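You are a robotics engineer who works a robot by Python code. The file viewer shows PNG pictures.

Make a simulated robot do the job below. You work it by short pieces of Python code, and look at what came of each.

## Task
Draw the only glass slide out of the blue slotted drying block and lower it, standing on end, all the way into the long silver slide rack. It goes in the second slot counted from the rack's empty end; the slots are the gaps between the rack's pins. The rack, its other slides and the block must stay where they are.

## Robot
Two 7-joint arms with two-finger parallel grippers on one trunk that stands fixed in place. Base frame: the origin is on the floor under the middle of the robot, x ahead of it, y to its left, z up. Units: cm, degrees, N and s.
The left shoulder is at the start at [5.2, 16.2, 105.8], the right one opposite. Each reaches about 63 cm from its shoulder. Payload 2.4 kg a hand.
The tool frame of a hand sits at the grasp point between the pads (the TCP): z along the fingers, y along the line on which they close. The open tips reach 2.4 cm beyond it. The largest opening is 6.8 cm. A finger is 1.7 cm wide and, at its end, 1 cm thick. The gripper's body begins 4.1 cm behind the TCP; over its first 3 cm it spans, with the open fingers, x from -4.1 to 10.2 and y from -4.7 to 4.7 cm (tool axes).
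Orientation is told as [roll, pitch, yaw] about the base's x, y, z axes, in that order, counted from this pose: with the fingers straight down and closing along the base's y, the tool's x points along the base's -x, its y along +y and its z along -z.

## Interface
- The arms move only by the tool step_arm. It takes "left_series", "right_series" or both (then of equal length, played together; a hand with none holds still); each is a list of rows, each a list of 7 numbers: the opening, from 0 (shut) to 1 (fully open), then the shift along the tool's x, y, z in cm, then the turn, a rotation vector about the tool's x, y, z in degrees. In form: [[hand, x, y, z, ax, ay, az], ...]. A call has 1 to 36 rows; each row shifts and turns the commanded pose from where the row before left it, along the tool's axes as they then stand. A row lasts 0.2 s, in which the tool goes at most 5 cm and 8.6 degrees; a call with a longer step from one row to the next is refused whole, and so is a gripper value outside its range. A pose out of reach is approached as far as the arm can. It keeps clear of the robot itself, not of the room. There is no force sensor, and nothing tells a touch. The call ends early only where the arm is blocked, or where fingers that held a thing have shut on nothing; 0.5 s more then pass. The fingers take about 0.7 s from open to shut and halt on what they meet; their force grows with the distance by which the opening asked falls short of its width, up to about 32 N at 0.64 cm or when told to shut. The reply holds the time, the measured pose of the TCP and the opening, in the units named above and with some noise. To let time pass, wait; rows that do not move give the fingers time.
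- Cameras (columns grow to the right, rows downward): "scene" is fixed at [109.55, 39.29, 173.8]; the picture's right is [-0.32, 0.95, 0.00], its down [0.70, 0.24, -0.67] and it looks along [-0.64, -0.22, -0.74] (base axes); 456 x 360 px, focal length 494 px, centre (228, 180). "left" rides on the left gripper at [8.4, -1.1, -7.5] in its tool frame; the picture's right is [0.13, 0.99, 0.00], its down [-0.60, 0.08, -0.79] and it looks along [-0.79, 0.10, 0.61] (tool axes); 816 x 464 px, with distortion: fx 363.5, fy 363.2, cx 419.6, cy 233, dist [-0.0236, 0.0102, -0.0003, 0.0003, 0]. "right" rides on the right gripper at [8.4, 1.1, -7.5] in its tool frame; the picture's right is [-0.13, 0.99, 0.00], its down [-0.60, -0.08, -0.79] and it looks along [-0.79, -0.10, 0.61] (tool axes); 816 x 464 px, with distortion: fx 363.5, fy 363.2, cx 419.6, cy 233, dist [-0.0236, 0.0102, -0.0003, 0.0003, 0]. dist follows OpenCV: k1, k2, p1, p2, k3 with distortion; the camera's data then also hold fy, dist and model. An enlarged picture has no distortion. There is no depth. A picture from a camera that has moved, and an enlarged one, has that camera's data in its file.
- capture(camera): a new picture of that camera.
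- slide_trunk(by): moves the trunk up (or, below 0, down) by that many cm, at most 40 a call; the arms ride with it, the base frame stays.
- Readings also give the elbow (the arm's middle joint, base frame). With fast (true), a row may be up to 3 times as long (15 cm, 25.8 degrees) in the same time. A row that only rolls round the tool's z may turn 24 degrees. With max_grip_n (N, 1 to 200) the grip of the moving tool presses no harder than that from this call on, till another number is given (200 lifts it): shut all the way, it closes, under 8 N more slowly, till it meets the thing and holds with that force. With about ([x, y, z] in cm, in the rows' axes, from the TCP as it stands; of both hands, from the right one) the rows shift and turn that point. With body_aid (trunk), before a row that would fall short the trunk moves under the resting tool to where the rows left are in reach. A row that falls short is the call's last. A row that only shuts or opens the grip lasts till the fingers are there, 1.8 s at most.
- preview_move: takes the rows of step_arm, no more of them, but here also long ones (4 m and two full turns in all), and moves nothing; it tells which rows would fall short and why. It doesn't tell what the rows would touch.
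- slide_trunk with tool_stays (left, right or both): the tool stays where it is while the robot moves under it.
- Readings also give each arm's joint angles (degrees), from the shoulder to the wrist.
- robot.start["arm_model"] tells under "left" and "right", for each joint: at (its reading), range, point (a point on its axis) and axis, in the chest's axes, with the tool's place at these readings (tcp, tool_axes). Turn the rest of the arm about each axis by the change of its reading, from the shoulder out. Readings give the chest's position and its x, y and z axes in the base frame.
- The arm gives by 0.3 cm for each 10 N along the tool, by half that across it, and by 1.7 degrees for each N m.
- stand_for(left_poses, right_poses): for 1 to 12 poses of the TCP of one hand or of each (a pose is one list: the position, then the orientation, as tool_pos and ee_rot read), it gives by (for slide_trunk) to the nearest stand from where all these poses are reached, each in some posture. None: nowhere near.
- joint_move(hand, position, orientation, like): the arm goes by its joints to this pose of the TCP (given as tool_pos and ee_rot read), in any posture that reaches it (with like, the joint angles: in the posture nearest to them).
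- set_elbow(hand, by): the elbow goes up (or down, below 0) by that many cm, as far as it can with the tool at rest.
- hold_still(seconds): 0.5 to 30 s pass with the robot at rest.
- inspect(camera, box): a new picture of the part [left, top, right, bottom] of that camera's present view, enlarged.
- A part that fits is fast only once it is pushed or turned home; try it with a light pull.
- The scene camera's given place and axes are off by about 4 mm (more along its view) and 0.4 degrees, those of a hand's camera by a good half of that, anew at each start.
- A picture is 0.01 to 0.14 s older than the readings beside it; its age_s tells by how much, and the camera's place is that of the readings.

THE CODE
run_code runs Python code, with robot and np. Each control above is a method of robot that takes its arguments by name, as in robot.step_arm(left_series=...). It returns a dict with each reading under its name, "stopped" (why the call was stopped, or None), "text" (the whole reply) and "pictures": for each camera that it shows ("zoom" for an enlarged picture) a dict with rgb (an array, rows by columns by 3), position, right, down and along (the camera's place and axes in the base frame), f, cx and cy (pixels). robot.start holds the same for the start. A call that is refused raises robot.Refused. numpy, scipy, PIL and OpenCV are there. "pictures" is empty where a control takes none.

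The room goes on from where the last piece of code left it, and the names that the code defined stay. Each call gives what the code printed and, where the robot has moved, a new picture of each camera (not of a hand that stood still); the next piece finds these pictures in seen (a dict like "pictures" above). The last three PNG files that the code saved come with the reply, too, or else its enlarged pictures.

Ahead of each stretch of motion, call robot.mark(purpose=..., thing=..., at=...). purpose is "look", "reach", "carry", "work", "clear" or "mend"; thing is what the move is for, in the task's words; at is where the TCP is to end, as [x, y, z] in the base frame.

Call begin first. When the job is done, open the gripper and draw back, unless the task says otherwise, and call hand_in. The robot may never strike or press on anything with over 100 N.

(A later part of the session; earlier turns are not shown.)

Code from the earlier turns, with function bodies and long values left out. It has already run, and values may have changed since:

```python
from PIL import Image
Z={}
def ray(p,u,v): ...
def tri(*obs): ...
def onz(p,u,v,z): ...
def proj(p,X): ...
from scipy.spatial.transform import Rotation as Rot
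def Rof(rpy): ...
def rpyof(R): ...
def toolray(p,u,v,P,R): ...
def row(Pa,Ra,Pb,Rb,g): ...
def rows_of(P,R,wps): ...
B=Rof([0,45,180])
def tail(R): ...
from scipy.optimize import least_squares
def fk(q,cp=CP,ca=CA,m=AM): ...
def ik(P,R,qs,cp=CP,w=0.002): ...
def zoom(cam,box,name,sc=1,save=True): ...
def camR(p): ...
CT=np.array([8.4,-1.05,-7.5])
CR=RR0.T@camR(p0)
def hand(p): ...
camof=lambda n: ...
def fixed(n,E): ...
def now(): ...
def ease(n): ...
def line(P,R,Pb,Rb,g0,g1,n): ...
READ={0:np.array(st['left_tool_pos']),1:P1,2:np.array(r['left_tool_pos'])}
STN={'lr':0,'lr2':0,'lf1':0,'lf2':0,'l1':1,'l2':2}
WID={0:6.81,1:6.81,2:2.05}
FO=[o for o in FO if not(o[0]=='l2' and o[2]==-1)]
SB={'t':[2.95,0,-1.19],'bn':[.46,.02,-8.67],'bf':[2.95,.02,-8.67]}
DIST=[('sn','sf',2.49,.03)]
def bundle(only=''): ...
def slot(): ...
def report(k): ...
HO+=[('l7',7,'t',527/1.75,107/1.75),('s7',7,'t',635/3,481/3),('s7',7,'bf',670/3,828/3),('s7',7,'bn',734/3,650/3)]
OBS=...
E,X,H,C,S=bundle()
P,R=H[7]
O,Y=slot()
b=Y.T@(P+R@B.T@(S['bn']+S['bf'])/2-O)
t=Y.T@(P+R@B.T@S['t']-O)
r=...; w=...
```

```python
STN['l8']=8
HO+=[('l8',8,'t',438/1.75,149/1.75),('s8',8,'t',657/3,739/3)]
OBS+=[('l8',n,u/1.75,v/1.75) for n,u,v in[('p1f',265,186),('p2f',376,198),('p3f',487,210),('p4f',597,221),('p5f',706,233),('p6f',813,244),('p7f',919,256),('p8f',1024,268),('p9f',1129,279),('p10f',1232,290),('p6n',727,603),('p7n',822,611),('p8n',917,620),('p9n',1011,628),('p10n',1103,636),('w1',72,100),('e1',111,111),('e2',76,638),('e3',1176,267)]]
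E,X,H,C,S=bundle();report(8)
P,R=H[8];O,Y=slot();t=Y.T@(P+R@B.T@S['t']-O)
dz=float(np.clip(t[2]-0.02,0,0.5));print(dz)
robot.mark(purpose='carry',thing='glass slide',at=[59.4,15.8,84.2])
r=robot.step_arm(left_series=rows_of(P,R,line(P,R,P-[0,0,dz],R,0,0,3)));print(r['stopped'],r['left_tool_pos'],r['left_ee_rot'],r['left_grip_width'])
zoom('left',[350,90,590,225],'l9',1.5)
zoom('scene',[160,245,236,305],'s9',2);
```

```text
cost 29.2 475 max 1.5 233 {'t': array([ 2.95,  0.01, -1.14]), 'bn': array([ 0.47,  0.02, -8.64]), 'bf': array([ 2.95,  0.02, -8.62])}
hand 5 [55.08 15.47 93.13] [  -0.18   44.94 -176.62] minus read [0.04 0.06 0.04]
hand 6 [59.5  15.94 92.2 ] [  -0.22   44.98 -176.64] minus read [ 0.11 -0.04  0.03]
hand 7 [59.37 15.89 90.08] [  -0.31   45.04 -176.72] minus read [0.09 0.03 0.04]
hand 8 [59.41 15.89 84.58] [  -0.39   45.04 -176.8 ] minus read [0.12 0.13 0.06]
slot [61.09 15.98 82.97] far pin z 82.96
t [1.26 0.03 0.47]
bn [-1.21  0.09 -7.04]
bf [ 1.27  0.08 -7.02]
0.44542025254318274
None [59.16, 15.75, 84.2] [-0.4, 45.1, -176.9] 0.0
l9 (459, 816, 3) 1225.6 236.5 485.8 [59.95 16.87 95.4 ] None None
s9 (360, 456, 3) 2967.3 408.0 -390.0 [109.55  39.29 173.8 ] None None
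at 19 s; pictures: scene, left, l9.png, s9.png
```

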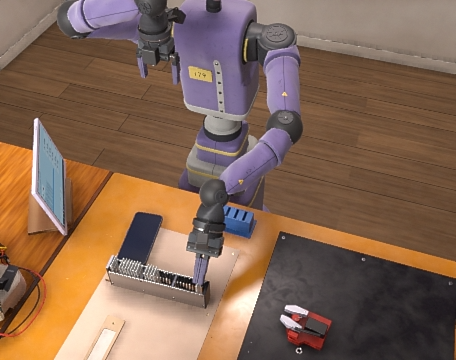

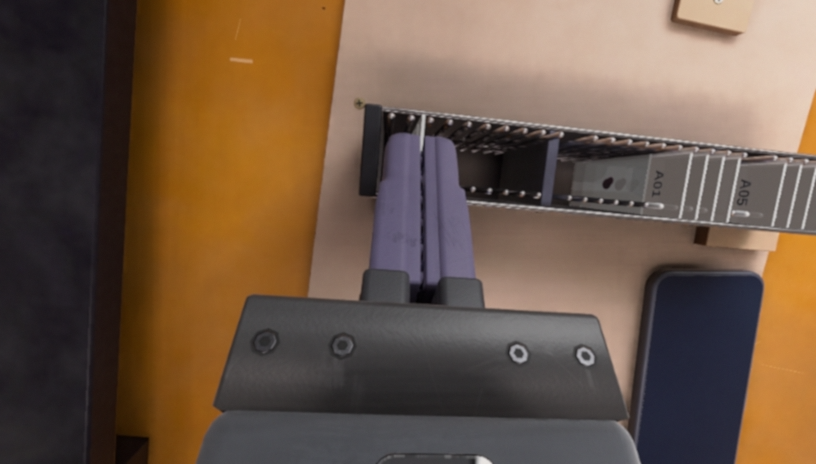

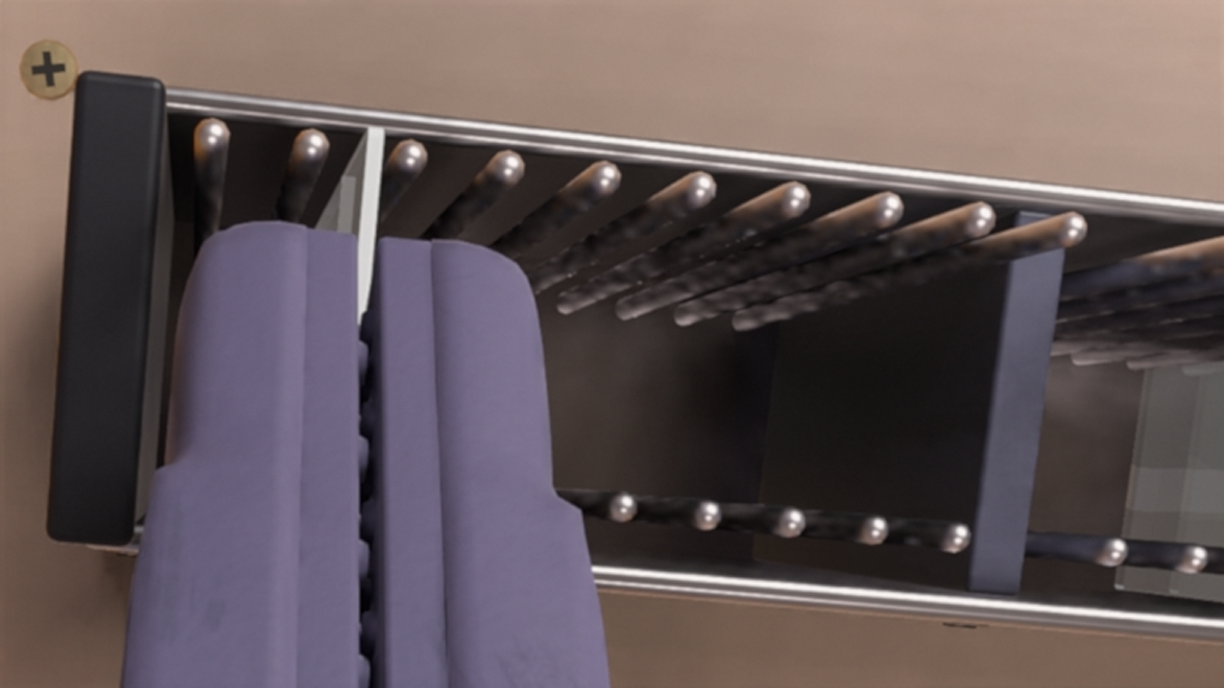

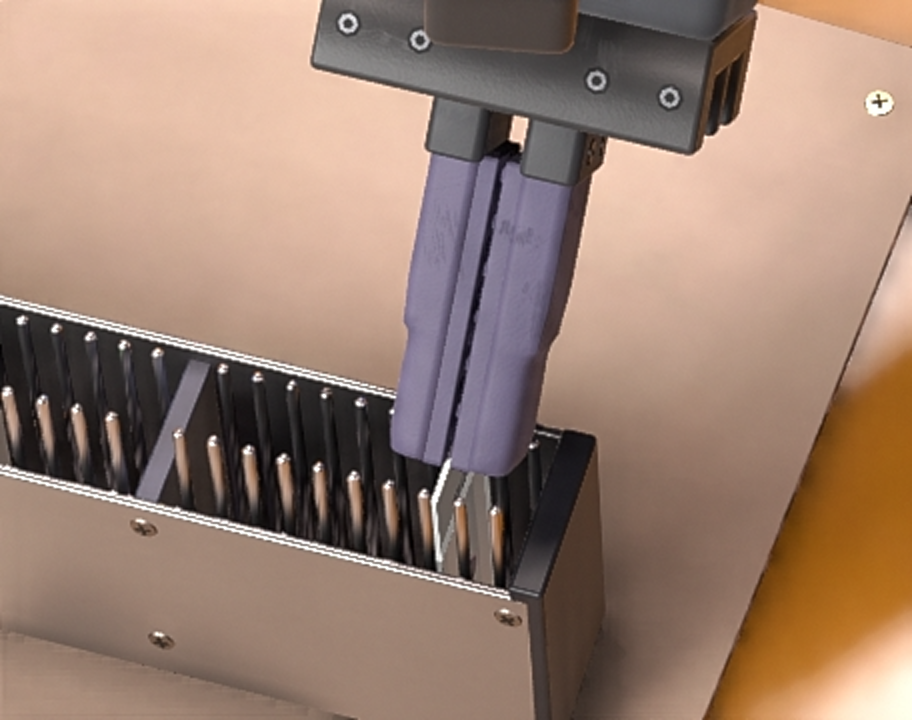

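```python
P=np.array(r['left_tool_pos']);R=Rof(r['left_ee_rot'])
Pt=P+Y@np.array([-5,0,9.])
robot.mark(purpose='clear',thing='glass slide',at=[float(x) for x in Pt.round(1)])
gs=[.25,.25,.25,.5,.8,1,1]
rows=[[0.25,0,0,0,0,0,0]]+rows_of(P,R,[(P+(Pt-P)*s,R,g) for s,g in zip(ease(7),gs)])
r=robot.step_arm(left_series=rows);print(r['stopped'],r['left_tool_pos'],r['left_ee_rot'],r['left_grip_width'])
zoom('left',[350,35,530,137],'l10',1.5)
zoom('scene',[98,235,218,320],'s10',2.5)
zoom('scene',[160,245,236,305],'s11',3);
```

```text
None [54.26, 15.65, 93.31] [-0.3, 45.3, -176.8] 6.78
l10 (459, 816, 3) 1614.6 316.8 886.3 [ 54.84  16.8  104.44] None None
s10 (360, 456, 3) 1879.3 494.0 -190.5 [109.55  39.29 173.8 ] None None
s11 (360, 456, 3) 2967.3 408.0 -390.0 [109.55  39.29 173.8 ] None None
at 22 s; pictures: scene, left, l10.png, s10.png, s11.png
```

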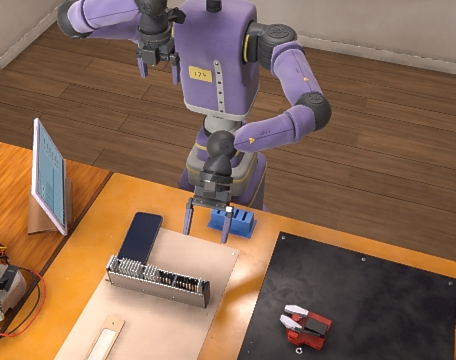

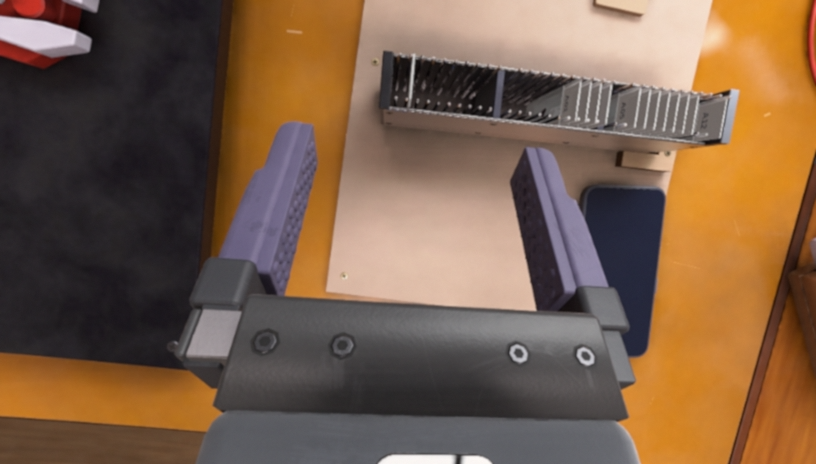

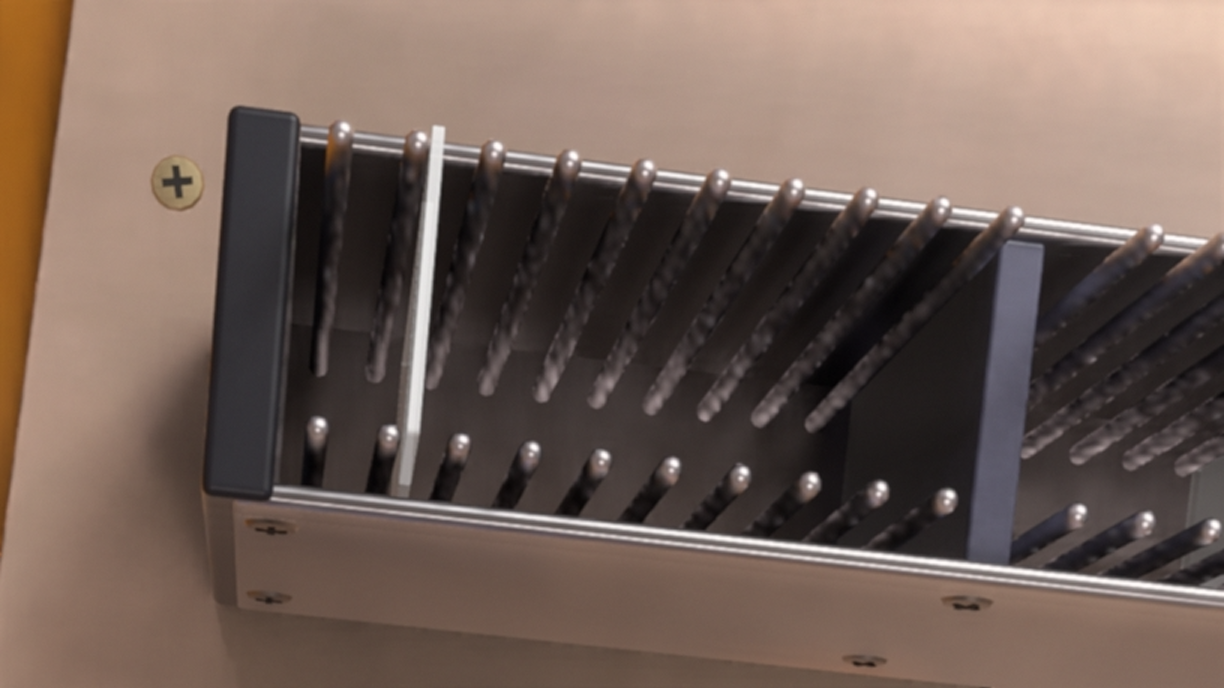

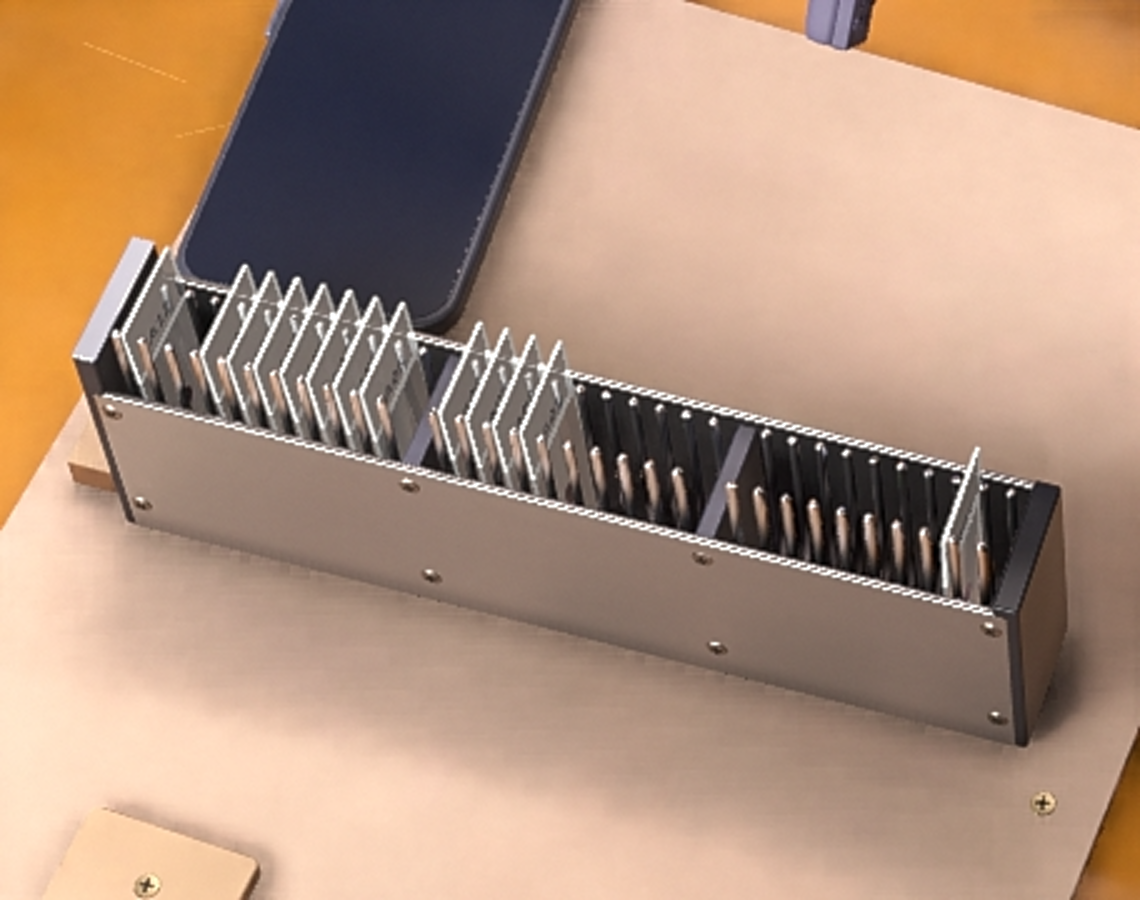

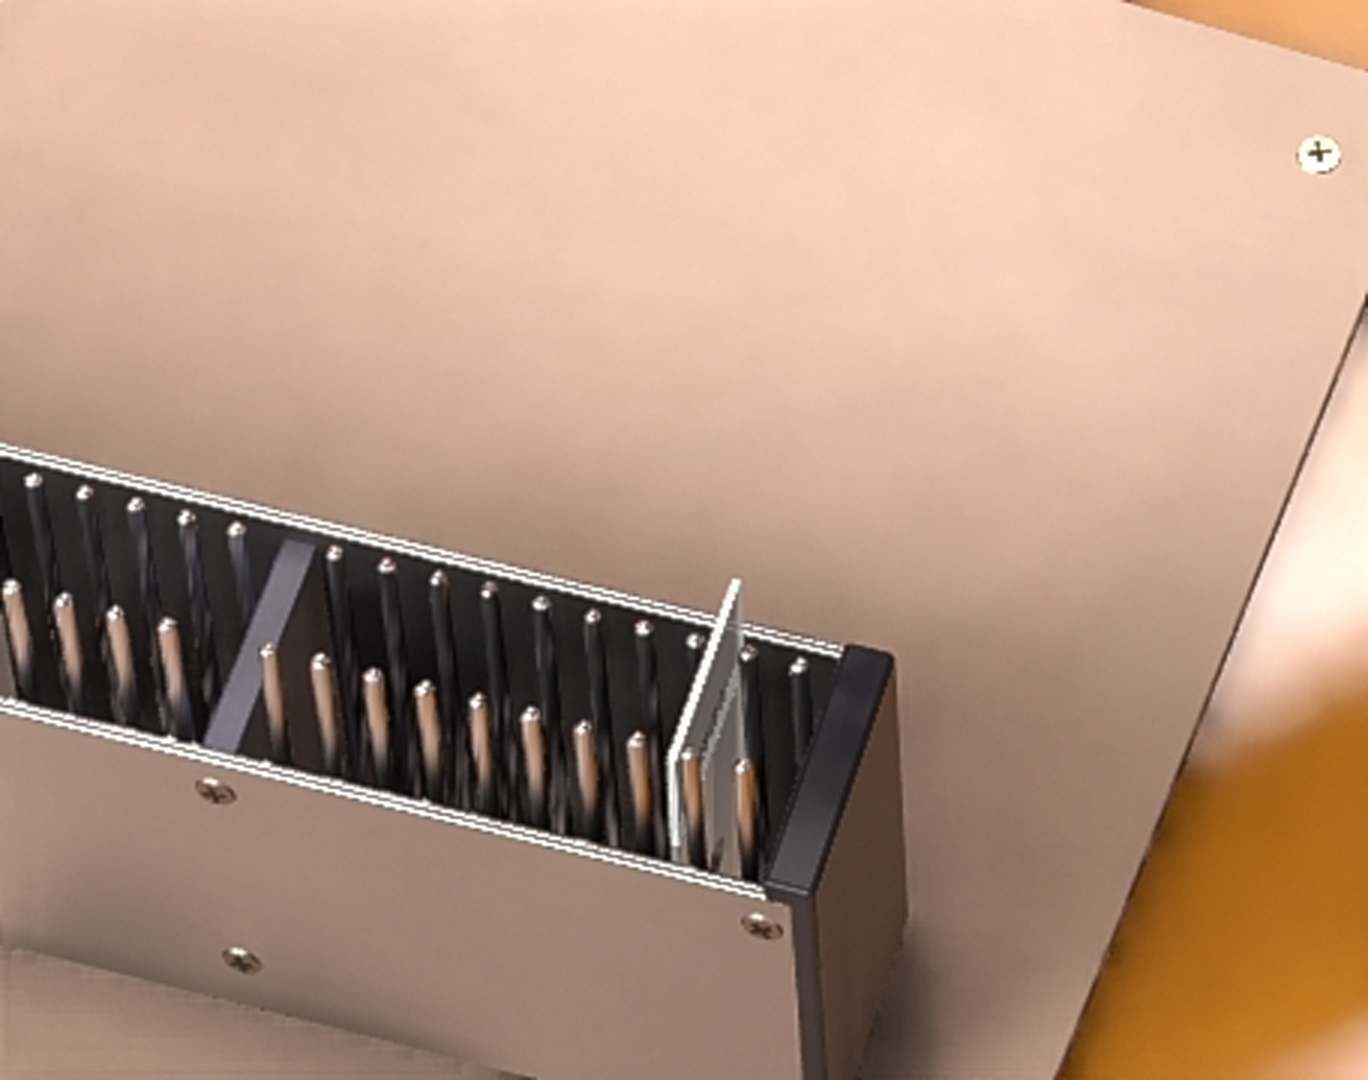

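```python
l=fixed('l10',E);s_=fixed('s11',E)
print('top far',tri((l,439/1.5,127/1.5),(s_,673/3,759/3)),'top near',tri((l,412/1.5,432/1.5),(s_,737/3,580/3)),'pin 3 far',tri((l,492/1.5,153/1.5),(s_,637/3,740/3)),'ref pin/slide z',X['p3f'][2],X['a1f'][2])
p=zoom('scene',[195,180,270,245],'sb9',save=False)
Image.fromarray(np.vstack([np.hstack([Z['sb']['rgb'],p['rgb']]),np.hstack([Z['sr']['rgb'],Z['s10']['rgb']])])).save('cmp.png')
```

```text
top far (array([62.26, 16.26, 82.99]), [0.04, 0.04]) top near (array([59.82, 16.12, 82.99]), [0.05, 0.05]) pin 3 far (array([62.15, 15.79, 82.96]), [0.05, 0.05]) ref pin/slide z 82.95627415546997 82.96458332276802
sb9 (360, 456, 3) 2739.0 203.1 -0.0 [109.55  39.29 173.8 ] None None
at 22 s; pictures: cmp.png
```

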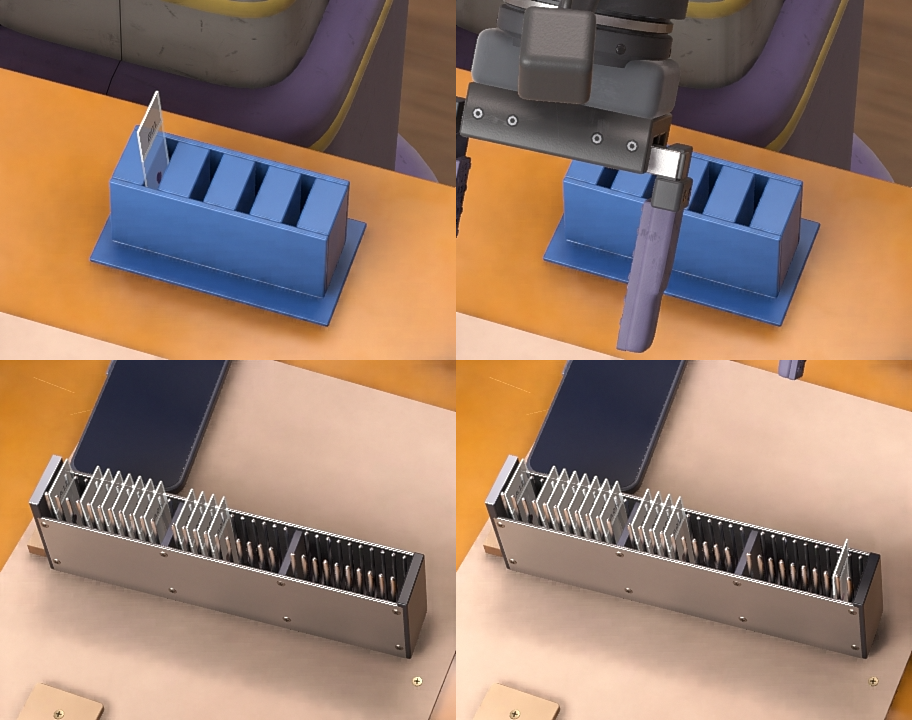

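Request:
hand_in()

```text
Handed in.
```

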